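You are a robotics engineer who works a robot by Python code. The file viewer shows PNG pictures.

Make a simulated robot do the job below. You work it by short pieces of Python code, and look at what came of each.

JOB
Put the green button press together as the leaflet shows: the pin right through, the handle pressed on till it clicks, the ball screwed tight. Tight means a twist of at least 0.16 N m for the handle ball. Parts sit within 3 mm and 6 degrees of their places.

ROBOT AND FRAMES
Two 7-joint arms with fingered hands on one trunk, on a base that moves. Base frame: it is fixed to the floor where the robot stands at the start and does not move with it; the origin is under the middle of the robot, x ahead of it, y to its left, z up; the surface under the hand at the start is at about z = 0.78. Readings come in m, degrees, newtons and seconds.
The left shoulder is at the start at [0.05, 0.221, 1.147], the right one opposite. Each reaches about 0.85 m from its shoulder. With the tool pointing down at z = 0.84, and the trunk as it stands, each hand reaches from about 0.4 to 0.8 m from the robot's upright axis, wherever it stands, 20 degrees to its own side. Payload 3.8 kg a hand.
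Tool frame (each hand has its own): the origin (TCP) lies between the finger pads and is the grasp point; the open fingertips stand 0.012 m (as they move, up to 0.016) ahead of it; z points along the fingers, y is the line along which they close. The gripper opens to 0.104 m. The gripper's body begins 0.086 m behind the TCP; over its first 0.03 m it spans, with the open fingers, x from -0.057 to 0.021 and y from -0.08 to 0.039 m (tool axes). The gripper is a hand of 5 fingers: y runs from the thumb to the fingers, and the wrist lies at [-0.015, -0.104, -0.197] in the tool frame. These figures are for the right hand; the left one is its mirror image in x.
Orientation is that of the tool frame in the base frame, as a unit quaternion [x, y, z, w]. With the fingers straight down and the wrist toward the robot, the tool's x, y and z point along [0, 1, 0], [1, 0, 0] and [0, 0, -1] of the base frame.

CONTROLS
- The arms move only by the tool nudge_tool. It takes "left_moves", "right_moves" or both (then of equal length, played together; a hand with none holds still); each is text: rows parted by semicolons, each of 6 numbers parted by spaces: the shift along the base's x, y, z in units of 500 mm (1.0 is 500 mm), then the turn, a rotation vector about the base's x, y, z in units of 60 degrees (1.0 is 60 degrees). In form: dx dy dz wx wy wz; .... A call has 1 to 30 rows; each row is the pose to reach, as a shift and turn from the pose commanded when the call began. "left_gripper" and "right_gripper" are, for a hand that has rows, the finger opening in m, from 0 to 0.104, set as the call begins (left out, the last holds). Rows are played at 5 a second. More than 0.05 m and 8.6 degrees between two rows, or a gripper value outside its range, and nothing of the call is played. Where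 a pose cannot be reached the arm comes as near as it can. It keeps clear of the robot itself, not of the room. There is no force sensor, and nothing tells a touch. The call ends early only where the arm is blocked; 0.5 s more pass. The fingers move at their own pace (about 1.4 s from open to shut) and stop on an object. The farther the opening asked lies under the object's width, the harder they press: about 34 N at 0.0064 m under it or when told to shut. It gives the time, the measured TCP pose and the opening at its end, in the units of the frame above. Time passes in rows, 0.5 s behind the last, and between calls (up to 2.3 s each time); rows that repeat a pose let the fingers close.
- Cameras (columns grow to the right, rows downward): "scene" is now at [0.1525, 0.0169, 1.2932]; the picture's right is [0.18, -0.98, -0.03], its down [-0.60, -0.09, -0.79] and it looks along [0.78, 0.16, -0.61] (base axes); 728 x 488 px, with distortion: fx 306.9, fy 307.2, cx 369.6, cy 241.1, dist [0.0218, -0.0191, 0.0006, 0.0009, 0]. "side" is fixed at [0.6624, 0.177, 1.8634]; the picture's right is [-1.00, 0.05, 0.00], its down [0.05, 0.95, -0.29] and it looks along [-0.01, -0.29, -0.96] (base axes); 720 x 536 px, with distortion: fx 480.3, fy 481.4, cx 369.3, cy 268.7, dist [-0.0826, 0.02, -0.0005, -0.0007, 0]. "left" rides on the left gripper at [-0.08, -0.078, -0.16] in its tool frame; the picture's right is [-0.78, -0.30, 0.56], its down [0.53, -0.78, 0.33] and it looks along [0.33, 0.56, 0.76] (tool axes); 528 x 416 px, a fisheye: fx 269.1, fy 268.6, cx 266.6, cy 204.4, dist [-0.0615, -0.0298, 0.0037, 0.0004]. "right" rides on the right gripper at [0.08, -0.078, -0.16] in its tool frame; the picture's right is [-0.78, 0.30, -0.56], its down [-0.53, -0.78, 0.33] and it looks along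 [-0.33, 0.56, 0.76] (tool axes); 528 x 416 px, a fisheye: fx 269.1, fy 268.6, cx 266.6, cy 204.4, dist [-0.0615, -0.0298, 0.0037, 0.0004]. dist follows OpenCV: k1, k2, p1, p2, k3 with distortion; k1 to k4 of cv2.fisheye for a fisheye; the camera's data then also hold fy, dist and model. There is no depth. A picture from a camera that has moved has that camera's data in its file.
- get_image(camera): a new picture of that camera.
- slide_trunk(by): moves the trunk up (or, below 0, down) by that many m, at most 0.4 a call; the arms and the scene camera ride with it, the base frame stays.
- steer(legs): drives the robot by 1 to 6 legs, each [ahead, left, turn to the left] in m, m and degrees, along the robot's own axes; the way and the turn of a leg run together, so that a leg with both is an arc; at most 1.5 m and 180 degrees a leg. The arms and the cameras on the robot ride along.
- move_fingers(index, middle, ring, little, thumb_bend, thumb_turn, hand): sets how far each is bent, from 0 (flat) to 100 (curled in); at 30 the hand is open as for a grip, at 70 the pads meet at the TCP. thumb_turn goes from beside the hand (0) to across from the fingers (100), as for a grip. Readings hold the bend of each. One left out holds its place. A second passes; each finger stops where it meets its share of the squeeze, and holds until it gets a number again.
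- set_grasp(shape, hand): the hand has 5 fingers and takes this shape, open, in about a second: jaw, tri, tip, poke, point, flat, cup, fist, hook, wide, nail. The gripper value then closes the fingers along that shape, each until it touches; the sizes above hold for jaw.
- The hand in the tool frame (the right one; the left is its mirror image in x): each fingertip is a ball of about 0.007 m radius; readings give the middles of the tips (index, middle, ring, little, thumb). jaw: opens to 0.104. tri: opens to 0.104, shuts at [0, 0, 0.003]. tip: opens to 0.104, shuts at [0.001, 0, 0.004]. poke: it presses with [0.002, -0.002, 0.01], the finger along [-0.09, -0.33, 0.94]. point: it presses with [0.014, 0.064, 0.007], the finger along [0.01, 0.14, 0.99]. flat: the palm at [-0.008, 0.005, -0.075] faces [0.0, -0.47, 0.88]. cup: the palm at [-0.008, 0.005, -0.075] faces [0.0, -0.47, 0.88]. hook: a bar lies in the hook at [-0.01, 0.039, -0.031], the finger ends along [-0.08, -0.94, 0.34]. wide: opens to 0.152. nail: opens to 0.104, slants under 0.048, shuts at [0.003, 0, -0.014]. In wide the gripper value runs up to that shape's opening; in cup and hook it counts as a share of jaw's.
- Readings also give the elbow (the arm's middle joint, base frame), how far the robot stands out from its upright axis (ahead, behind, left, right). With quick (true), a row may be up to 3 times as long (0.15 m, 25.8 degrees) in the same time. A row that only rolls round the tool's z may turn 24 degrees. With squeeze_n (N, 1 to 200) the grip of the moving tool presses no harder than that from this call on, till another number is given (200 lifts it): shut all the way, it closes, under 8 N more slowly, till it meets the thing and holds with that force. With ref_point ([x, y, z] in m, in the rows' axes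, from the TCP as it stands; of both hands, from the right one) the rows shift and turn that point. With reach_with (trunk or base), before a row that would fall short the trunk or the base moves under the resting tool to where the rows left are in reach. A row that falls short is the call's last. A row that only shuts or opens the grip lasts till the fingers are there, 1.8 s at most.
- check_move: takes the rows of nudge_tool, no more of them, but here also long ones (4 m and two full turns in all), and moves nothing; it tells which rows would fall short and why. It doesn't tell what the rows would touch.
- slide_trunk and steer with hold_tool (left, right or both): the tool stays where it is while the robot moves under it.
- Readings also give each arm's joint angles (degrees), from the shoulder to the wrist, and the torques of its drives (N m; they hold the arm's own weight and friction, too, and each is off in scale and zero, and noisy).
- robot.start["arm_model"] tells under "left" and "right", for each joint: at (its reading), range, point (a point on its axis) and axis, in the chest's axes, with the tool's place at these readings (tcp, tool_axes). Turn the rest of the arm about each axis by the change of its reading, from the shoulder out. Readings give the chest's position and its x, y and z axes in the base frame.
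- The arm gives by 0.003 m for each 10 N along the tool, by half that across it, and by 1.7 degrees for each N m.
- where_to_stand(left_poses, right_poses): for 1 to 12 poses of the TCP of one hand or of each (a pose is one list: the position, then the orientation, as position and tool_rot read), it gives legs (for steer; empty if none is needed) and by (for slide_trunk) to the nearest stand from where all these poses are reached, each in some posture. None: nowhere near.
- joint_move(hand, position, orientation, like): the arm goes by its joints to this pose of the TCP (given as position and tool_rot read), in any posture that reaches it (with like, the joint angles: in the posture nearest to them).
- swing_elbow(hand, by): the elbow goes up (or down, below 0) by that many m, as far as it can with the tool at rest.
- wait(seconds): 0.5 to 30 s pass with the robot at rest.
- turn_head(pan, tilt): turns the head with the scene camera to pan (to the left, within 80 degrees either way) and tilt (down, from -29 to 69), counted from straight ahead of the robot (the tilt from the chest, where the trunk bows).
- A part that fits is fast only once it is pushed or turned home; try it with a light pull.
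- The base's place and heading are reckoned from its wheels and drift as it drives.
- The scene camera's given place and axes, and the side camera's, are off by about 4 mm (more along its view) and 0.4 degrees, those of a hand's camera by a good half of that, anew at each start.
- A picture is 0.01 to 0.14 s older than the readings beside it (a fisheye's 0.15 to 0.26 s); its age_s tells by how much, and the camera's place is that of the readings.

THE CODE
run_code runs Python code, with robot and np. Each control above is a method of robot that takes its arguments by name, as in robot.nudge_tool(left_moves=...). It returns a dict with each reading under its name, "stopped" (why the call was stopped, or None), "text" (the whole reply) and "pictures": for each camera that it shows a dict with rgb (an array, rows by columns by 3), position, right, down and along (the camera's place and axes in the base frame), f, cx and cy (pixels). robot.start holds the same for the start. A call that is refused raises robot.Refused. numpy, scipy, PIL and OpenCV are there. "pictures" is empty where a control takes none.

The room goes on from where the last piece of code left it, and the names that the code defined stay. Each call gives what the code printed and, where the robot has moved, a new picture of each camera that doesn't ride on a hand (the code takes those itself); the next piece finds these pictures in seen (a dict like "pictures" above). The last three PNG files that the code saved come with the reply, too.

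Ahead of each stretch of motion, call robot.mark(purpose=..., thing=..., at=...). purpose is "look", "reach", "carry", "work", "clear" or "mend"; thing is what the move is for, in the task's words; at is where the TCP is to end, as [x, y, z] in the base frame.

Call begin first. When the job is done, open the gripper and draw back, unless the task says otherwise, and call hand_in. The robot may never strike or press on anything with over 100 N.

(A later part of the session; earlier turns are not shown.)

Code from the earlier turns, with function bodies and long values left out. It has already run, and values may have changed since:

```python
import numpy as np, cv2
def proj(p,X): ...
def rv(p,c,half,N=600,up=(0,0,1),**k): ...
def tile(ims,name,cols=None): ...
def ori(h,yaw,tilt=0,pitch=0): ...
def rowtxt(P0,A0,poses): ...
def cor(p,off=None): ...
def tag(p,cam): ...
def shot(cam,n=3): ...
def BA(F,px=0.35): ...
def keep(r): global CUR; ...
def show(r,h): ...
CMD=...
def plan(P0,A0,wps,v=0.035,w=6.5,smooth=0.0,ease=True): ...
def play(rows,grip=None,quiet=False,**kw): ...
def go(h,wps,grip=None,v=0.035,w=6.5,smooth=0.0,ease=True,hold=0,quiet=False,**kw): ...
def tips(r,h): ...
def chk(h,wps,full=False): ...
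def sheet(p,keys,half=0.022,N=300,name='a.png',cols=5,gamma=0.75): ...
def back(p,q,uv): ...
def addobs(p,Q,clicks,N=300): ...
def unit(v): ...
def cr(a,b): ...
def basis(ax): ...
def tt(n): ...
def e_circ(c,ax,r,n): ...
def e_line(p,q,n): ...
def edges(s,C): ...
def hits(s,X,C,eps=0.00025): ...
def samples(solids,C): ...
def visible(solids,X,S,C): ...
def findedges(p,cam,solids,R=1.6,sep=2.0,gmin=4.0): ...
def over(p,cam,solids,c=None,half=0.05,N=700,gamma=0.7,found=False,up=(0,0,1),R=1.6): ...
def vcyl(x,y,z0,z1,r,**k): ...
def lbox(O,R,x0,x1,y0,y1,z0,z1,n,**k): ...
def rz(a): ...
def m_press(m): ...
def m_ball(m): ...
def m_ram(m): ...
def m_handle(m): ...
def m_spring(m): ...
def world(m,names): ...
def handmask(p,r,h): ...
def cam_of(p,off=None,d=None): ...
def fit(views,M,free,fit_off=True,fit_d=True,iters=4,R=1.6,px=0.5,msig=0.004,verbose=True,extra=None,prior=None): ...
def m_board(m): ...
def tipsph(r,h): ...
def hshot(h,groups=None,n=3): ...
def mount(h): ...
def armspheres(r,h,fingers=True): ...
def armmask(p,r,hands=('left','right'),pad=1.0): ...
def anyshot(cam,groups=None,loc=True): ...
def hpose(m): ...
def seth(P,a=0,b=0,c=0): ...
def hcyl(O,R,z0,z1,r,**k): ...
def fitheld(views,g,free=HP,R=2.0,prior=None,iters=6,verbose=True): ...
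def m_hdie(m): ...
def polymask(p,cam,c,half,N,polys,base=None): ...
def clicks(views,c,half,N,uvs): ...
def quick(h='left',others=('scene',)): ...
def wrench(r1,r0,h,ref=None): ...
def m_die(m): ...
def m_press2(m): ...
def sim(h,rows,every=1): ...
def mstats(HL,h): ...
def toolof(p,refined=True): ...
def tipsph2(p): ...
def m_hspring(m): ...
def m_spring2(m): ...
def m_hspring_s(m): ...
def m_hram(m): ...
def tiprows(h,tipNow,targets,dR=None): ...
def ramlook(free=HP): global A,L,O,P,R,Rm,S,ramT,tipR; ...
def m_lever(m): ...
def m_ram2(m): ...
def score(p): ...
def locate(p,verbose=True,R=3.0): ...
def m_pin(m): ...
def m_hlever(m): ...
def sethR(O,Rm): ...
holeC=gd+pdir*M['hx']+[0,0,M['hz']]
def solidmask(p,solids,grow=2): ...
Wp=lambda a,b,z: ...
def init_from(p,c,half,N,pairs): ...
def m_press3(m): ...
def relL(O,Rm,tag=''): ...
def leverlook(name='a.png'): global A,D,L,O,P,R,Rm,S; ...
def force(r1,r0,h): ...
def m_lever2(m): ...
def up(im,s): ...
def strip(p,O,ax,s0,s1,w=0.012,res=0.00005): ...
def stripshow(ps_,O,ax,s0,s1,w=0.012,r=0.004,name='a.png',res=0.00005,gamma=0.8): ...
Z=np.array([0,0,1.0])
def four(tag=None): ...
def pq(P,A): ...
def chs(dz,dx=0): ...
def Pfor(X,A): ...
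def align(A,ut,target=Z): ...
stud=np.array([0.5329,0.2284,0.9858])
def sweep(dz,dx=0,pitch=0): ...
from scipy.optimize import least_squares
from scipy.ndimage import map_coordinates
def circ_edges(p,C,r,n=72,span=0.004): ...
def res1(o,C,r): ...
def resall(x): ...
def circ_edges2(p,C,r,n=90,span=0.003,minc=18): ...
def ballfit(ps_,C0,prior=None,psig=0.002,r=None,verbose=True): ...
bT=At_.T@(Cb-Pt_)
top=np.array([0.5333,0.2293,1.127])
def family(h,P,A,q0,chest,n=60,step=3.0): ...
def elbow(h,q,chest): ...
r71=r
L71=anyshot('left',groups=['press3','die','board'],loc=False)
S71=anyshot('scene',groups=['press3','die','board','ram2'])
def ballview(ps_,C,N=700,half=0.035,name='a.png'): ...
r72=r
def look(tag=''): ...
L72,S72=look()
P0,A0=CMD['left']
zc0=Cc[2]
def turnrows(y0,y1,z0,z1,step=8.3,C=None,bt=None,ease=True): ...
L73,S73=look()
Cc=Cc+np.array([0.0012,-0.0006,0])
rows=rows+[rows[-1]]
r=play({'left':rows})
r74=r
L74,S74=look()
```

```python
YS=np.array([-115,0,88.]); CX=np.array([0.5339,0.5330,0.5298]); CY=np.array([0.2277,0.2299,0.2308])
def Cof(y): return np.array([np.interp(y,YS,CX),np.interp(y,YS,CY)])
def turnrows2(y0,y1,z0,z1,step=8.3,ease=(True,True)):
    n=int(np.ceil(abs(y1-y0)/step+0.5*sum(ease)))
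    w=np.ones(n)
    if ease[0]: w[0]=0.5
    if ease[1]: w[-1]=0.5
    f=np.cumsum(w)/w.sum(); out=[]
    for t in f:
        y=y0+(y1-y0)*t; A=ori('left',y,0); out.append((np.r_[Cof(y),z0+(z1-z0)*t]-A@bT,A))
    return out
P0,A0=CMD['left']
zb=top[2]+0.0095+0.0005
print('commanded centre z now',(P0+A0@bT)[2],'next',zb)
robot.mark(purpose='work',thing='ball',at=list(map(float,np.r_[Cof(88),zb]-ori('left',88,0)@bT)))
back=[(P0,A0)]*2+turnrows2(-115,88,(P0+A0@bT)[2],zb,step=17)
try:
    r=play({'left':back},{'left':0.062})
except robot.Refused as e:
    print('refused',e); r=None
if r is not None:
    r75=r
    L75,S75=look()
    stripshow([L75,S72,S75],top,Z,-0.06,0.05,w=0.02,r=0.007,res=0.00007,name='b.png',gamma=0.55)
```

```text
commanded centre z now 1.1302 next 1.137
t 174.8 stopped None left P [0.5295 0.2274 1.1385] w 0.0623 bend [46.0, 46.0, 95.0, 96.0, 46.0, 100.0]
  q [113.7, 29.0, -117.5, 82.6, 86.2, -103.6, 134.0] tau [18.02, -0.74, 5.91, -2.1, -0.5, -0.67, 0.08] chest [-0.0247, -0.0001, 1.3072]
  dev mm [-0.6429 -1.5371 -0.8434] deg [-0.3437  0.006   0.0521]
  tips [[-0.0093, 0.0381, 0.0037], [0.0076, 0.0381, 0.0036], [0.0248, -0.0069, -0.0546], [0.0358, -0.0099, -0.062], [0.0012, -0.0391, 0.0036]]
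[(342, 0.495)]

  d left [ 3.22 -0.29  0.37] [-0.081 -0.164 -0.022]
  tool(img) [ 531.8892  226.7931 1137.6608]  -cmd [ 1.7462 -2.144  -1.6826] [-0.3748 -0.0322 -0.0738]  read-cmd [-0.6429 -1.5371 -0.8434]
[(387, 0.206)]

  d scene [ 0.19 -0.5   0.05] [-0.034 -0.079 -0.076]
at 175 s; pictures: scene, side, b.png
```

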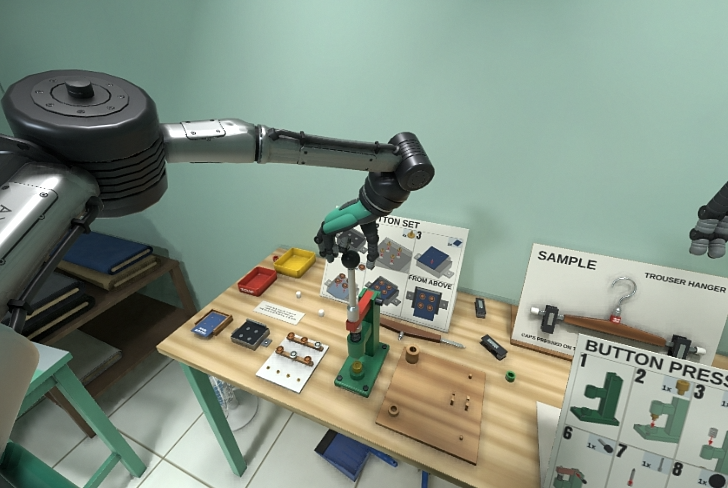

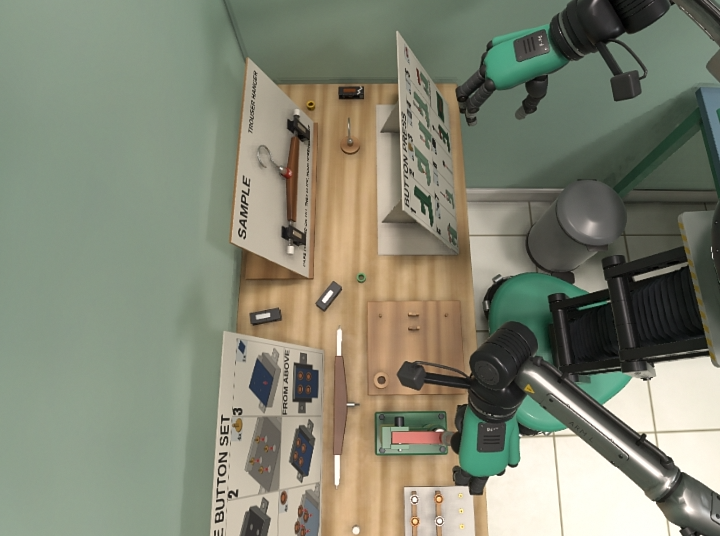

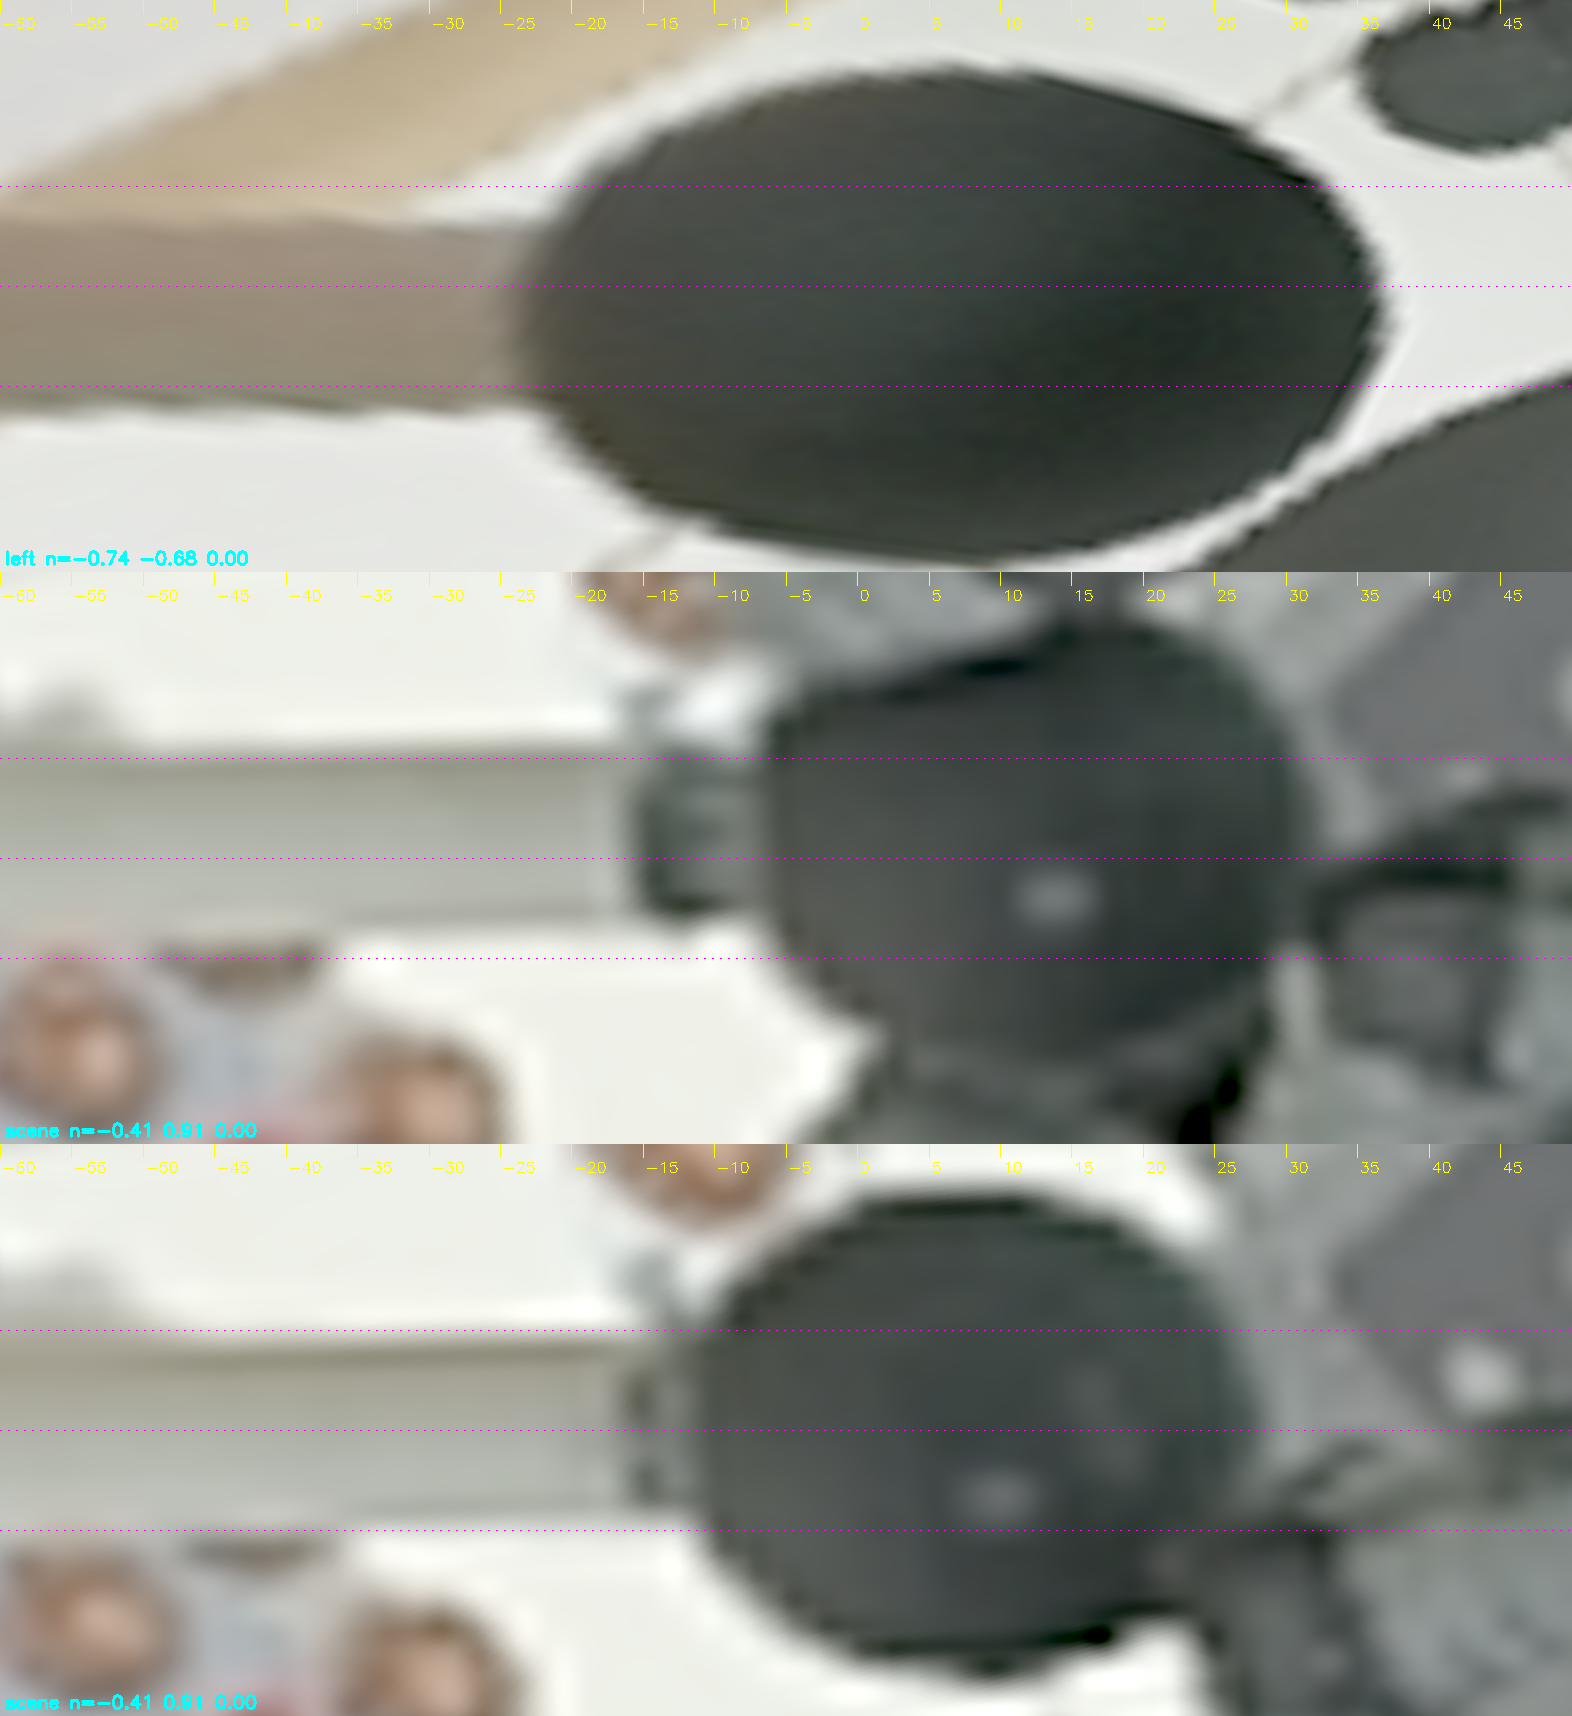

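```python
def stroke(y0,y1,drop,sq=11,step=10,pre=0.0015):
    P0,A0=CMD['left']; z0=(P0+A0@bT)[2]
    rows=[(P0,A0)]*2+turnrows2(y0,y0-10,z0,z0-pre,step=6,ease=(False,False))+turnrows2(y0-10,y1,z0-pre,z0-pre-drop,step=step,ease=(False,True))
    robot.mark(purpose='work',thing='ball',at=list(map(float,rows[-1][0])))
    return play({'left':rows},{'left':0.0},squeeze_n=sq)
r76=stroke(88,-115,0.0015)
L76,S76=look()
stripshow([L76,S74,S76],top,Z,-0.06,0.05,w=0.02,r=0.007,res=0.00007,name='b.png',gamma=0.55)
print(r74['left_joint torques'],r76['left_joint torques'])
```

```text
t 181.7 stopped None left P [0.5324 0.2297 1.1391] w 0.0256 bend [62.0, 62.0, 100.0, 100.0, 59.0, 100.0]
  q [98.6, 36.7, -99.5, 51.9, 134.6, -95.9, -98.7] tau [19.82, -0.17, 5.51, -0.84, 0.37, 0.92, -0.02] chest [-0.0252, 0.0002, 1.3055]
  dev mm [-1.9122  0.1511  2.7566] deg [-0.4102 -0.2613  0.0419]
  tips [[-0.0086, 0.0182, 0.0037], [0.0091, 0.0183, 0.0026], [0.0259, -0.0036, -0.0658], [0.0367, -0.0055, -0.0717], [-0.001, -0.0222, 0.0024]]
[(397, 0.305)]

  d left [ 2.56  4.76 -1.32] [0.069 0.011 0.205]
  tool(img) [ 534.4669  232.1171 1135.5164]  -cmd [ 0.1547  2.5683 -0.827 ] [-0.302  -0.2303  0.0322]  read-cmd [-1.9122  0.1511  2.7566]
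[(387, 0.226)]

  d scene [-0.02 -0.86  0.03] [-0.08  -0.075 -0.058]
[17.36, -0.35, 4.09, -0.62, 0.07, -0.21, 0.07] [19.82, -0.17, 5.51, -0.84, 0.37, 0.92, -0.02]
at 182 s; pictures: scene, side, b.png
```

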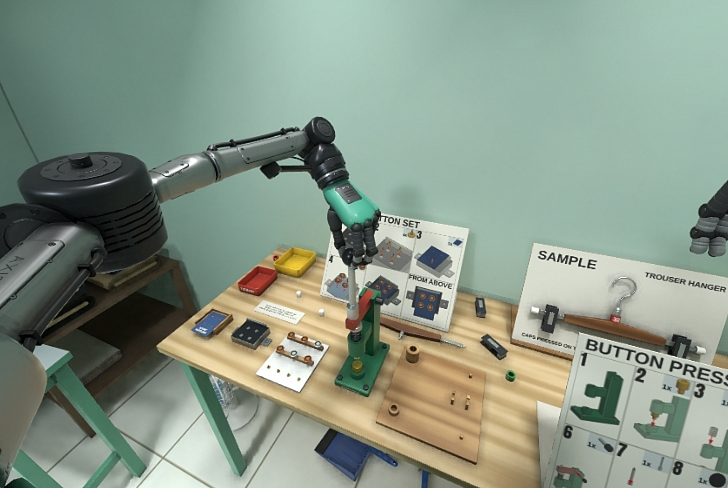

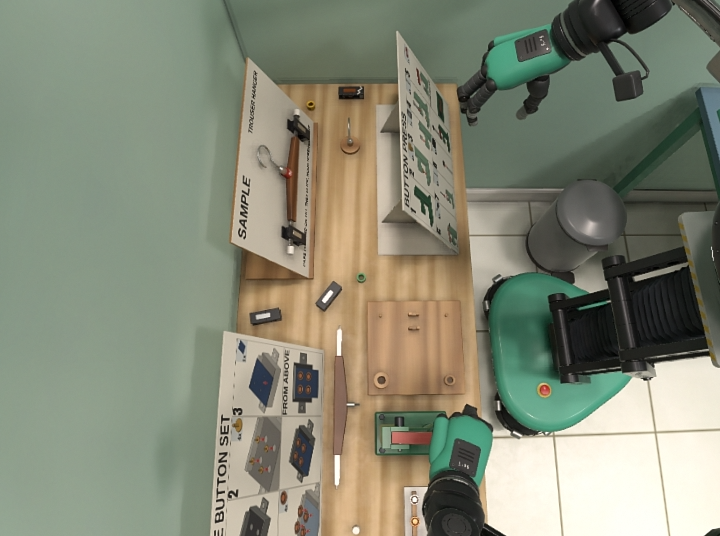

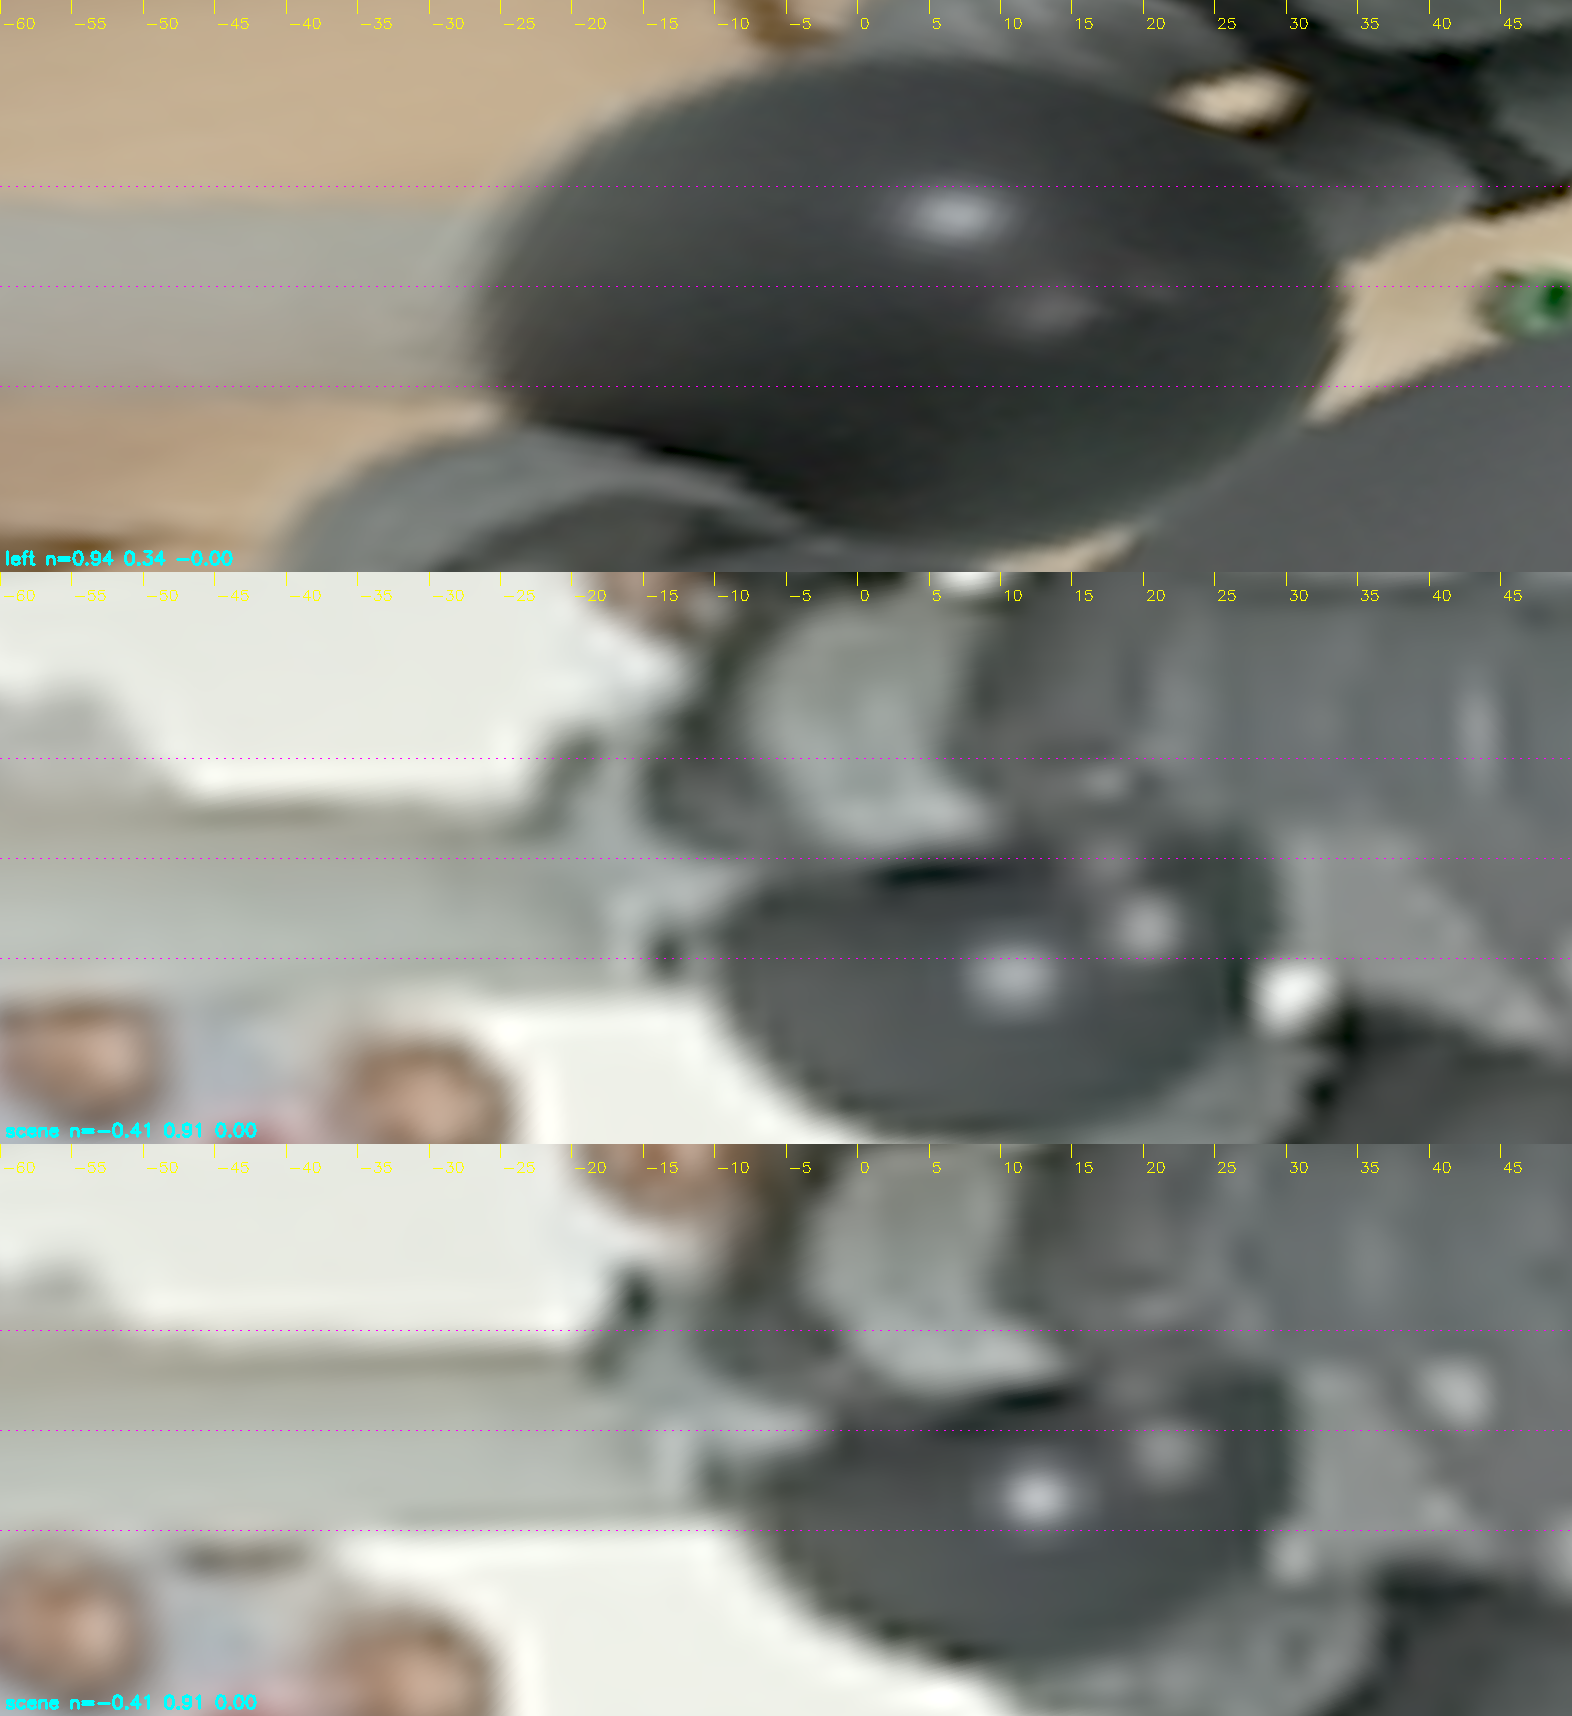

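```python
CZ=np.array([-0.0033,-0.002,0.0])
def turnrows2(y0,y1,z0,z1,step=8.3,ease=(True,True)):
    n=int(np.ceil(abs(y1-y0)/step+0.5*sum(ease)))
    w=np.ones(n)
    if ease[0]: w[0]=0.5
    if ease[1]: w[-1]=0.5
    f=np.cumsum(w)/w.sum(); out=[]
    for t in f:
        y=y0+(y1-y0)*t; A=ori('left',y,0); out.append((np.r_[Cof(y),z0+(z1-z0)*t+np.interp(y,YS,CZ)]-A@bT,A))
    return out
def zlevel(y):
    P0,A0=CMD['left']; return (P0+A0@bT)[2]-np.interp(y,YS,CZ)
def stroke(y0,y1,drop,sq=11,step=10,pre=0.0015):
    P0,A0=CMD['left']; z0=zlevel(y0)
    rows=[(P0,A0)]*2+turnrows2(y0,y0-10,z0,z0-pre,step=6,ease=(False,False))+turnrows2(y0-10,y1,z0-pre,z0-pre-drop,step=step,ease=(False,True))
    robot.mark(purpose='work',thing='ball',at=list(map(float,rows[-1][0])))
    return play({'left':rows},{'left':0.0},squeeze_n=sq)
def rollback(y0,y1,zb):
    P0,A0=CMD['left']
    ro=play({'left':[(P0,A0)]},{'left':0.058},quiet=True); print('open tau',ro['left_joint torques'],ro['left_position'],ro['left_tool_rot'])
    rows=turnrows2(y0,y1,zlevel(y0),zb,step=17)
    robot.mark(purpose='work',thing='ball',at=list(map(float,rows[-1][0])))
    return ro,play({'left':rows})
ro77,r77=rollback(-115,88,top[2]+0.009)
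print(force(r76,ro77,'left')); wrench(r76,ro77,'left')
L77,S77=look()
stripshow([L77,S75,S77],top,Z,-0.06,0.05,w=0.02,r=0.007,res=0.00007,name='b.png',gamma=0.55)
```

```text
open tau [19.78, -0.44, 5.82, -0.57, 0.66, -0.15, 0.11] [0.5353, 0.2293, 1.1364] [0.976, -0.217, 0.001, -0.001]
t 186.3 stopped None left P [0.529  0.2292 1.1386] w 0.0571 bend [48.0, 48.0, 95.0, 96.0, 49.0, 100.0]
  q [114.9, 28.7, -119.3, 82.7, 87.5, -102.7, 134.3] tau [17.89, -0.7, 5.99, -2.27, -0.43, -0.71, 0.06] chest [-0.0237, 0.0001, 1.3068]
  dev mm [-1.1429  0.2629  0.2566] deg [-0.3417  0.1206  0.3958]
  tips [[-0.0099, 0.0358, 0.0037], [0.0083, 0.036, 0.003], [0.0249, -0.0073, -0.0548], [0.0372, -0.0072, -0.0616], [0.0001, -0.037, 0.0025]]
[-4.4669  0.4121  1.6425]
wrench on hand [ 1.3406  0.629   1.9868  0.0035  1.1446 -0.5922]  res [ 0.1455 -0.0196 -0.3143 -0.      0.009   0.0054 -0.0013] 
 force only [-4.4181  0.4428  1.6815] res [ 0.1799  0.5167 -0.3215  0.2921  0.0147  0.0825  0.0501]
[(289, 0.426)]

  d left [ 2.96  1.74 -2.14] [ 0.124 -0.17   0.025]
  tool(img) [ 530.0057  225.5149 1137.7198]  -cmd [-0.1373 -3.4221 -0.6237] [-0.5418  0.0338  0.3991]  read-cmd [-1.1429  0.2629  0.2566]
[(390, 0.211)]

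  d scene [ 0.26 -0.49  0.09] [-0.034 -0.081 -0.083]
at 186 s; pictures: scene, side, b.png
```

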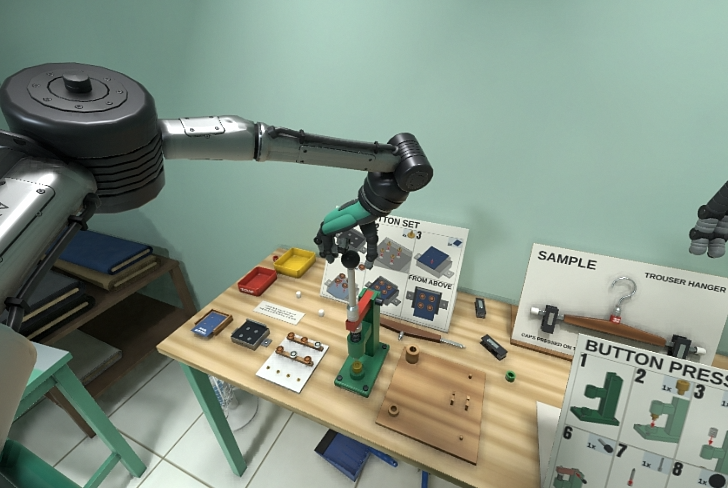

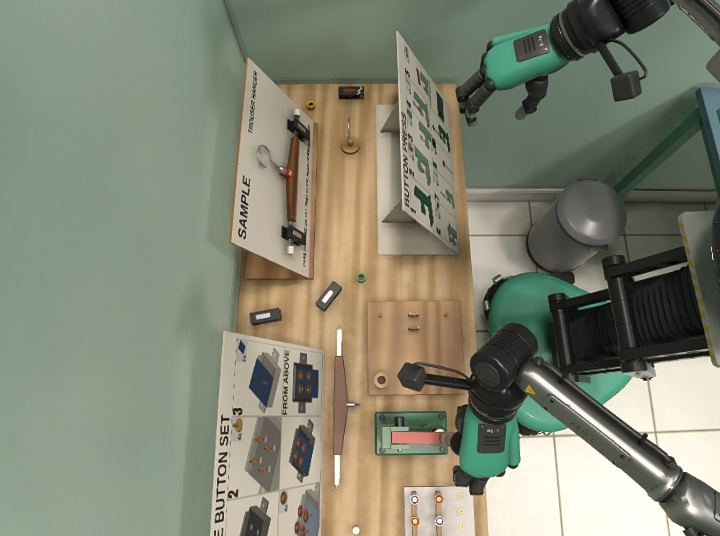

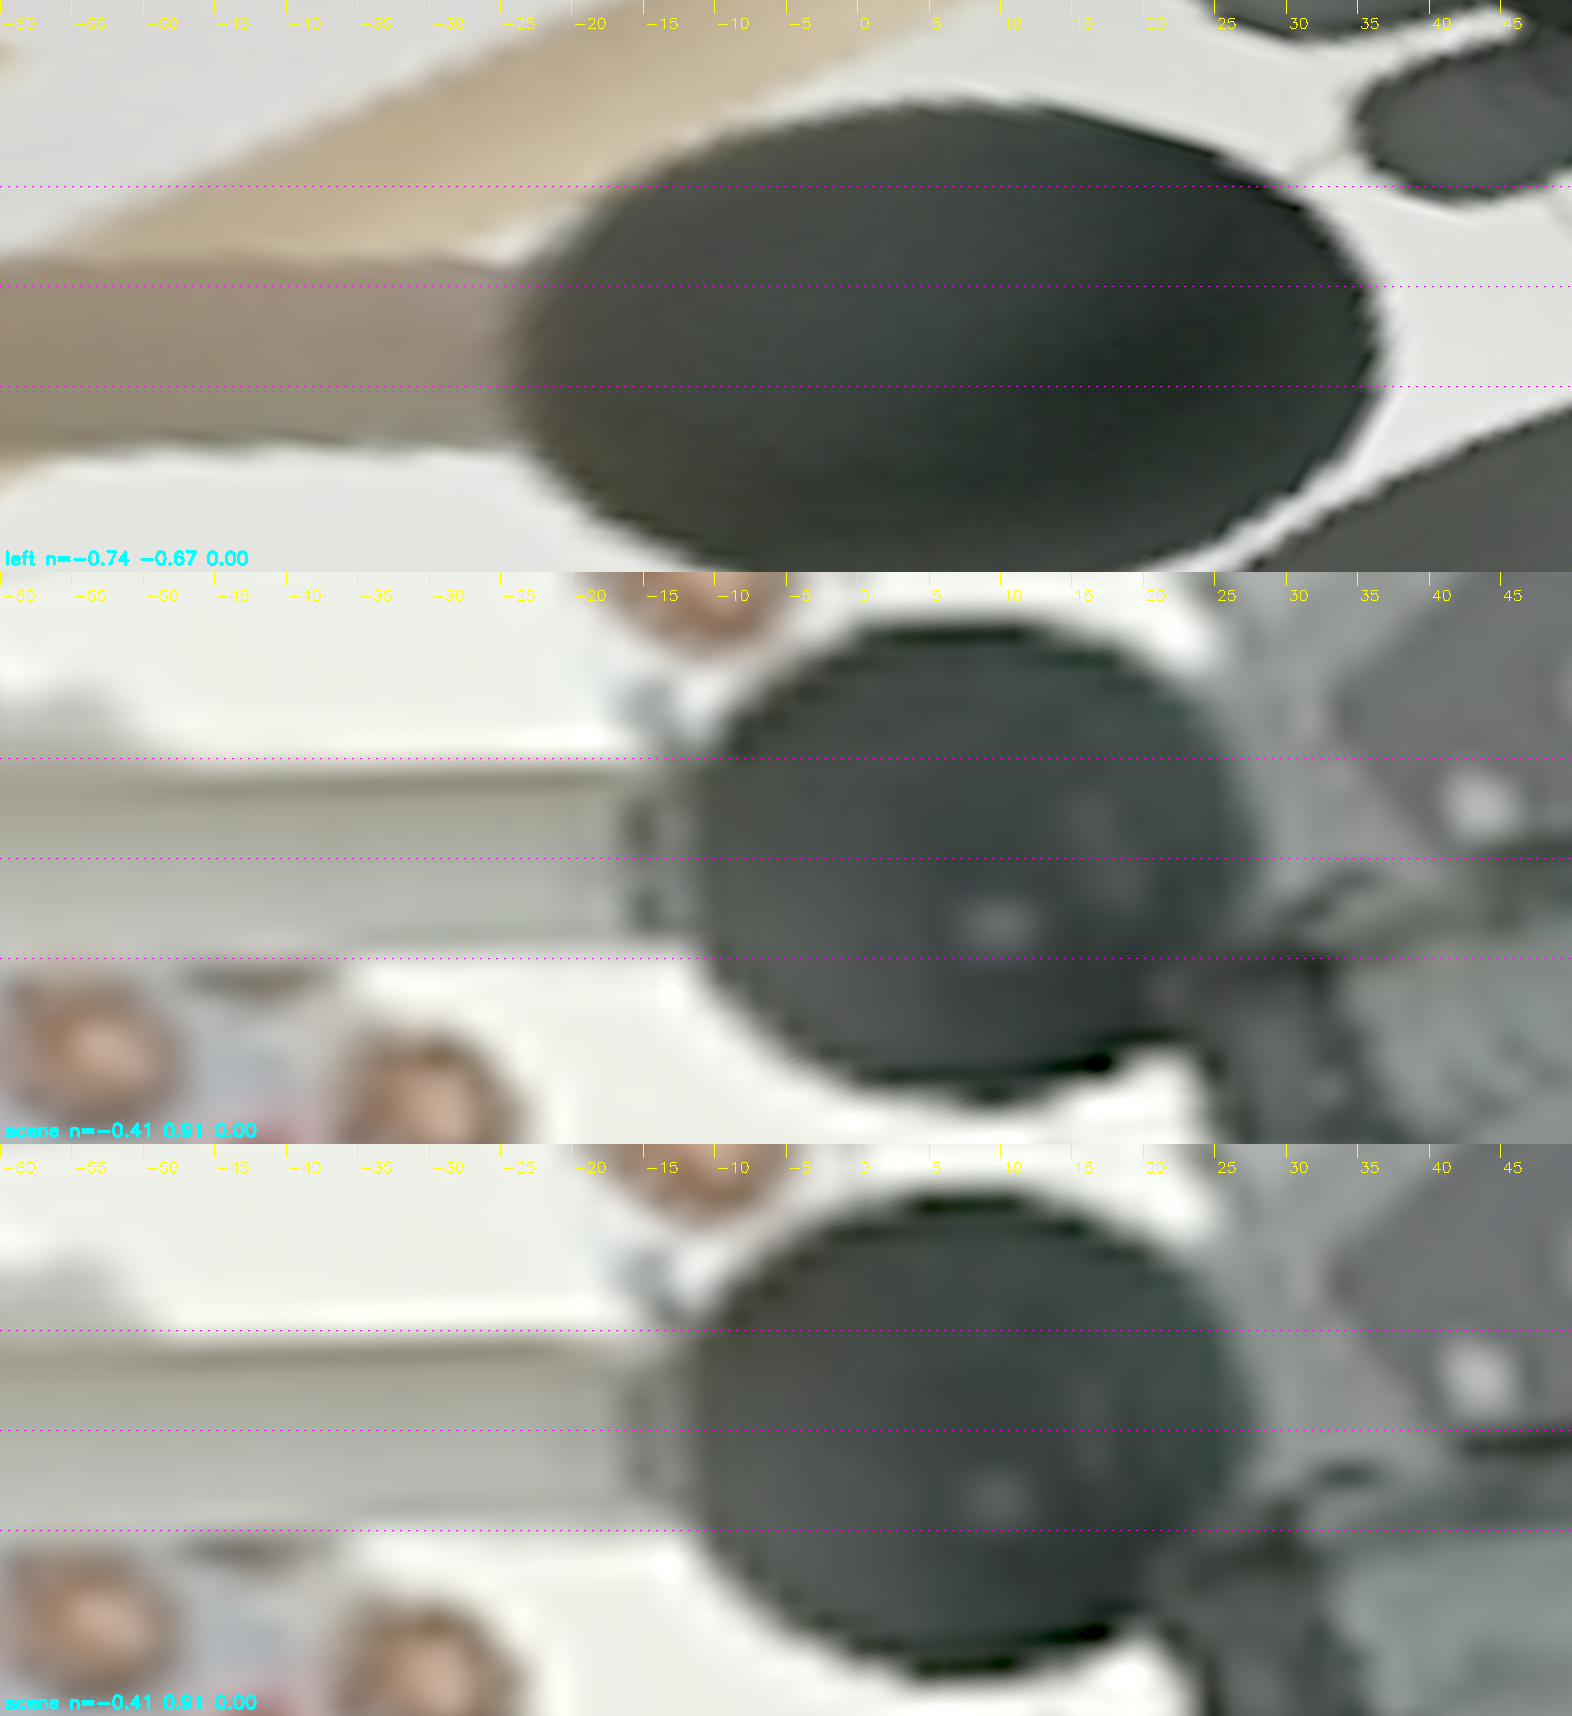

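```python
def manyshot(cam,n=8):
    p=shot(cam,n); return p
def tmatch(pa,pb,X,hw,hh,mask=None):
    # shift (px) of the patch around X from picture a to picture b
    uv=proj(cam_of(pa),np.array([X]))[0]
    ga=np.asarray(pa['rgb'],float).mean(2); gb=np.asarray(pb['rgb'],float).mean(2)
    yy,xx=np.mgrid[-hh:hh+0.1:0.5,-hw:hw+0.1:0.5]
    m=np.ones_like(xx,bool) if mask is None else mask(xx,yy)
    a=map_coordinates(ga,[uv[1]+yy[m],uv[0]+xx[m]],order=3)
    def f(x): return x[2]*map_coordinates(gb,[uv[1]+yy[m]+x[1],uv[0]+xx[m]+x[0]],order=3)+x[3]-a
    s=least_squares(f,[0,0,1,0],loss='soft_l1',f_scale=6,diff_step=None,x_scale=[1,1,0.1,10])
    return s.x[:2]
Bp=top+[0,0,0.008]
uvb=proj(cam_of(S75),np.array([Bp,Bp+[0,0,0.001],stud+[0,0,0.03],stud+[0,0,0.031]])); print(uvb, 'px per mm',uvb[1]-uvb[0],uvb[3]-uvb[2])
def ballshift(pa,pb):
    lo=lambda x,y:(np.hypot(x,y)<12.5)&(np.hypot(x,y)>6.5)&(y>2)&(np.abs(x)>4.5)
    hi=lambda x,y:(np.hypot(x,y)<12.5)&(np.hypot(x,y)>6.5)&(y<-2)&(x>-3)
    a=tmatch(pa,pb,Bp,13,13,lo); b=tmatch(pa,pb,Bp,13,13,hi); c=tmatch(pa,pb,Bp,13,13,lambda x,y:lo(x,y)|hi(x,y))
    s_=tmatch(pa,pb,stud+[0,0,0.022],7,11); f_=tmatch(pa,pb,holeC,12,10)
    print('ball lower',a,'upper',b,'both',c,'socket',s_,'fork',f_,' => down mm',(c[1]-s_[1])/abs((uvb[1]-uvb[0])[1]))
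ballshift(S75,S77)
ims=[rv(cam_of(p),Bp-[0,0,0.005],0.035,N=600,gamma=0.6) for p in (S75,S77)]
tile(ims,'a.png')
```

```text
[[350.3486 258.9425]
 [350.3289 258.5003]
 [352.8001 306.8023]
 [352.7842 306.4403]] px per mm [-0.0197 -0.4422] [-0.0159 -0.362 ]
ball lower [-0.1177 -0.0173] upper [-0.1692 -0.0515] both [-0.1312 -0.0199] socket [-0.1409 -0.1322] fork [-0.0095 -0.0582]  => down mm 0.25391885384953794
at 186 s; pictures: a.png
```

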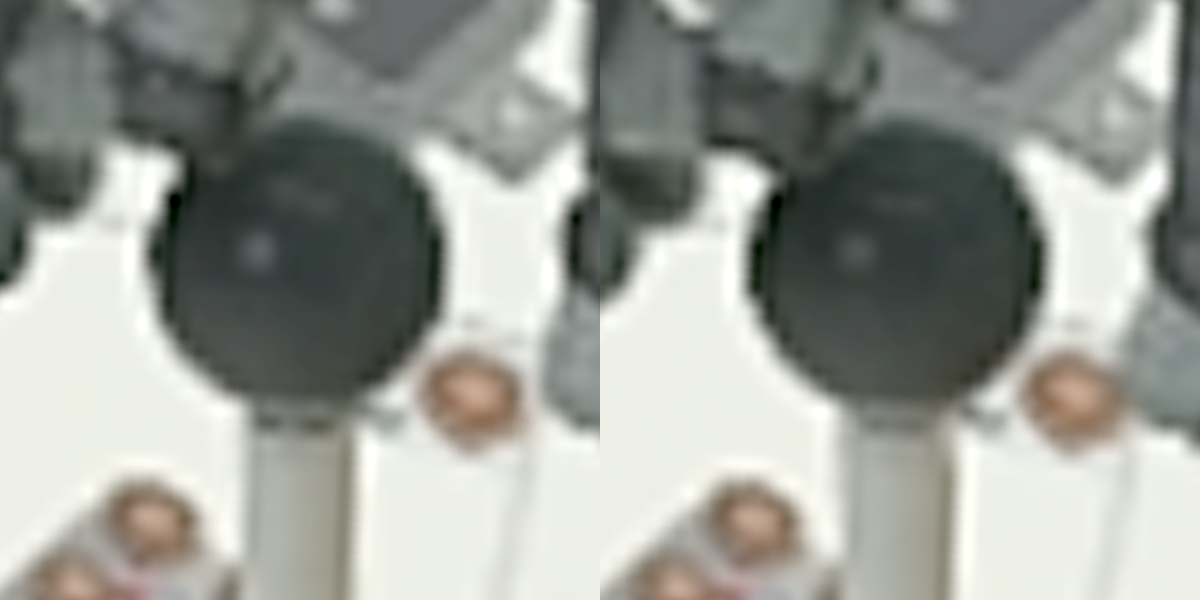

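```python
def ball_in_tool(p,y=0.00185):
    Pt_,At_=toolof(p); C=ballfit([p],Pt_+At_@bT,verbose=False,psig=0.003)
    E=np.array(cam_of(p)['position']); e=At_.T@(E-Pt_); c=At_.T@(C-Pt_); v=c-e
    return np.round(c*1000,2), np.round((e+v*(y-e[1])/v[1])*1000,2)
for k in ('L69','L70','L71','L72','L73','L74','L75','L76','L77'):
    print(k,*ball_in_tool(globals()[k]))
ims=[]
for k in ('L71','L73','L74','L75','L76','L77'):
    p=globals()[k]; ims.append(up(np.clip((np.asarray(p['rgb'],float)[205:295,225:315]/255)**0.55*255,0,255),6))
tile(ims,'a.png',3)
```

```text
L69 [0.39 1.83 2.3 ] [0.41 1.85 2.35]
L70 [0.39 3.29 2.43] [-1.03  1.85 -0.42]
L71 [1.21 3.17 2.86] [-0.11  1.85  0.24]
L72 [0.06 2.74 0.44] [-0.82  1.85 -1.3 ]
L73 [0.12 3.04 1.57] [-1.05  1.85 -0.76]
L74 [0.78 3.5  0.78] [-0.85  1.85 -2.43]
L75 [1.34 2.12 2.72] [1.07 1.85 2.19]
L76 [2.03 3.36 3.15] [0.52 1.85 0.17]
L77 [0.91 1.45 2.31] [1.32 1.85 3.11]
at 186 s; pictures: a.png
```

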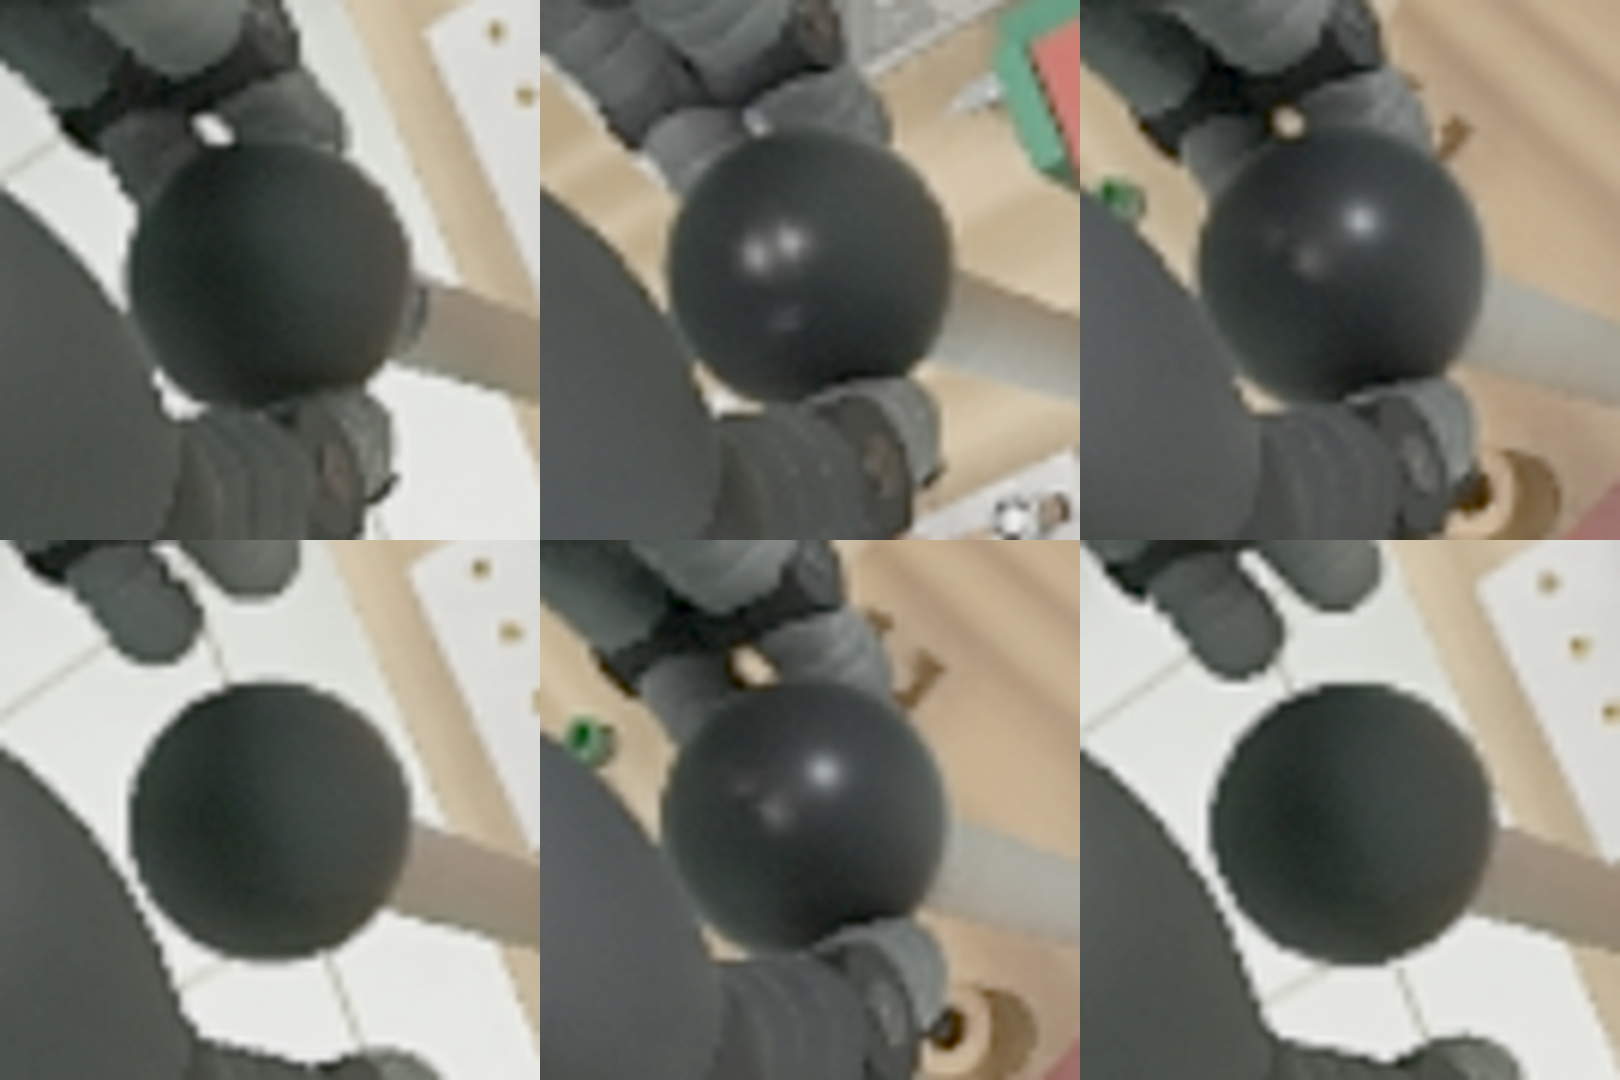

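```python
bT=np.array([0.0005,0.0032,0.0026]); CZ=np.zeros(3)
CX=np.array([0.5315,0.5328,0.5292]); CY=np.array([0.2262,0.2299,0.2310])
def stroke(y0,y1,drop,sq=11,step=10,pre=0.003,z0=None):
    P0,A0=CMD['left']; z0=zlevel(y0) if z0 is None else z0
    Ps=np.r_[Cof(y0),z0]-A0@bT
    rows=[(Ps,A0)]*3+turnrows2(y0,y0-10,z0,z0-pre,step=6,ease=(False,False))+turnrows2(y0-10,y1,z0-pre,z0-pre-drop,step=step,ease=(False,True))
    robot.mark(purpose='work',thing='ball',at=list(map(float,rows[-1][0])))
    return play({'left':rows},{'left':0.0},squeeze_n=sq)
print(zlevel(88))
r78=stroke(88,-115,0.0007,sq=12,z0=1.1358)
L78,S78=look(); print(ball_in_tool(L78))
stripshow([L78,S76,S78],top,Z,-0.06,0.05,w=0.02,r=0.007,res=0.00007,name='b.png',gamma=0.55)
```

```text
1.1357434080616209
t 191.8 stopped None left P [0.5308 0.2286 1.1359] w 0.0262 bend [61.0, 61.0, 100.0, 100.0, 60.0, 100.0]
  q [99.3, 37.5, -101.1, 53.5, 135.4, -94.6, -98.5] tau [20.81, -0.89, 6.81, -1.18, 0.8, 0.15, 0.07] chest [-0.0254, 0.0008, 1.3057]
  dev mm [-1.5992 -0.7115  1.2   ] deg [-0.0992 -0.4477  0.0419]
  tips [[-0.0071, 0.0179, 0.0038], [0.0093, 0.0188, 0.003], [0.0255, -0.0042, -0.0656], [0.0377, -0.0044, -0.0699], [-0.0008, -0.0199, 0.0034]]
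[(389, 0.519)]

  d left [ 2.64  4.74 -1.53] [0.15  0.041 0.198]
  tool(img) [ 533.3443  232.6402 1133.7308]  -cmd [ 0.9451  3.3287 -0.9692] [-0.0181 -0.3592  0.3685]  read-cmd [-1.5992 -0.7115  1.2   ]
[(397, 0.186)]

  d scene [ 0.1  -0.58  0.02] [-0.024 -0.071 -0.063]
(array([5.2 , 6.76, 3.58]), array([ 0.27,  1.85, -5.8 ]))
at 192 s; pictures: scene, side, b.png
```

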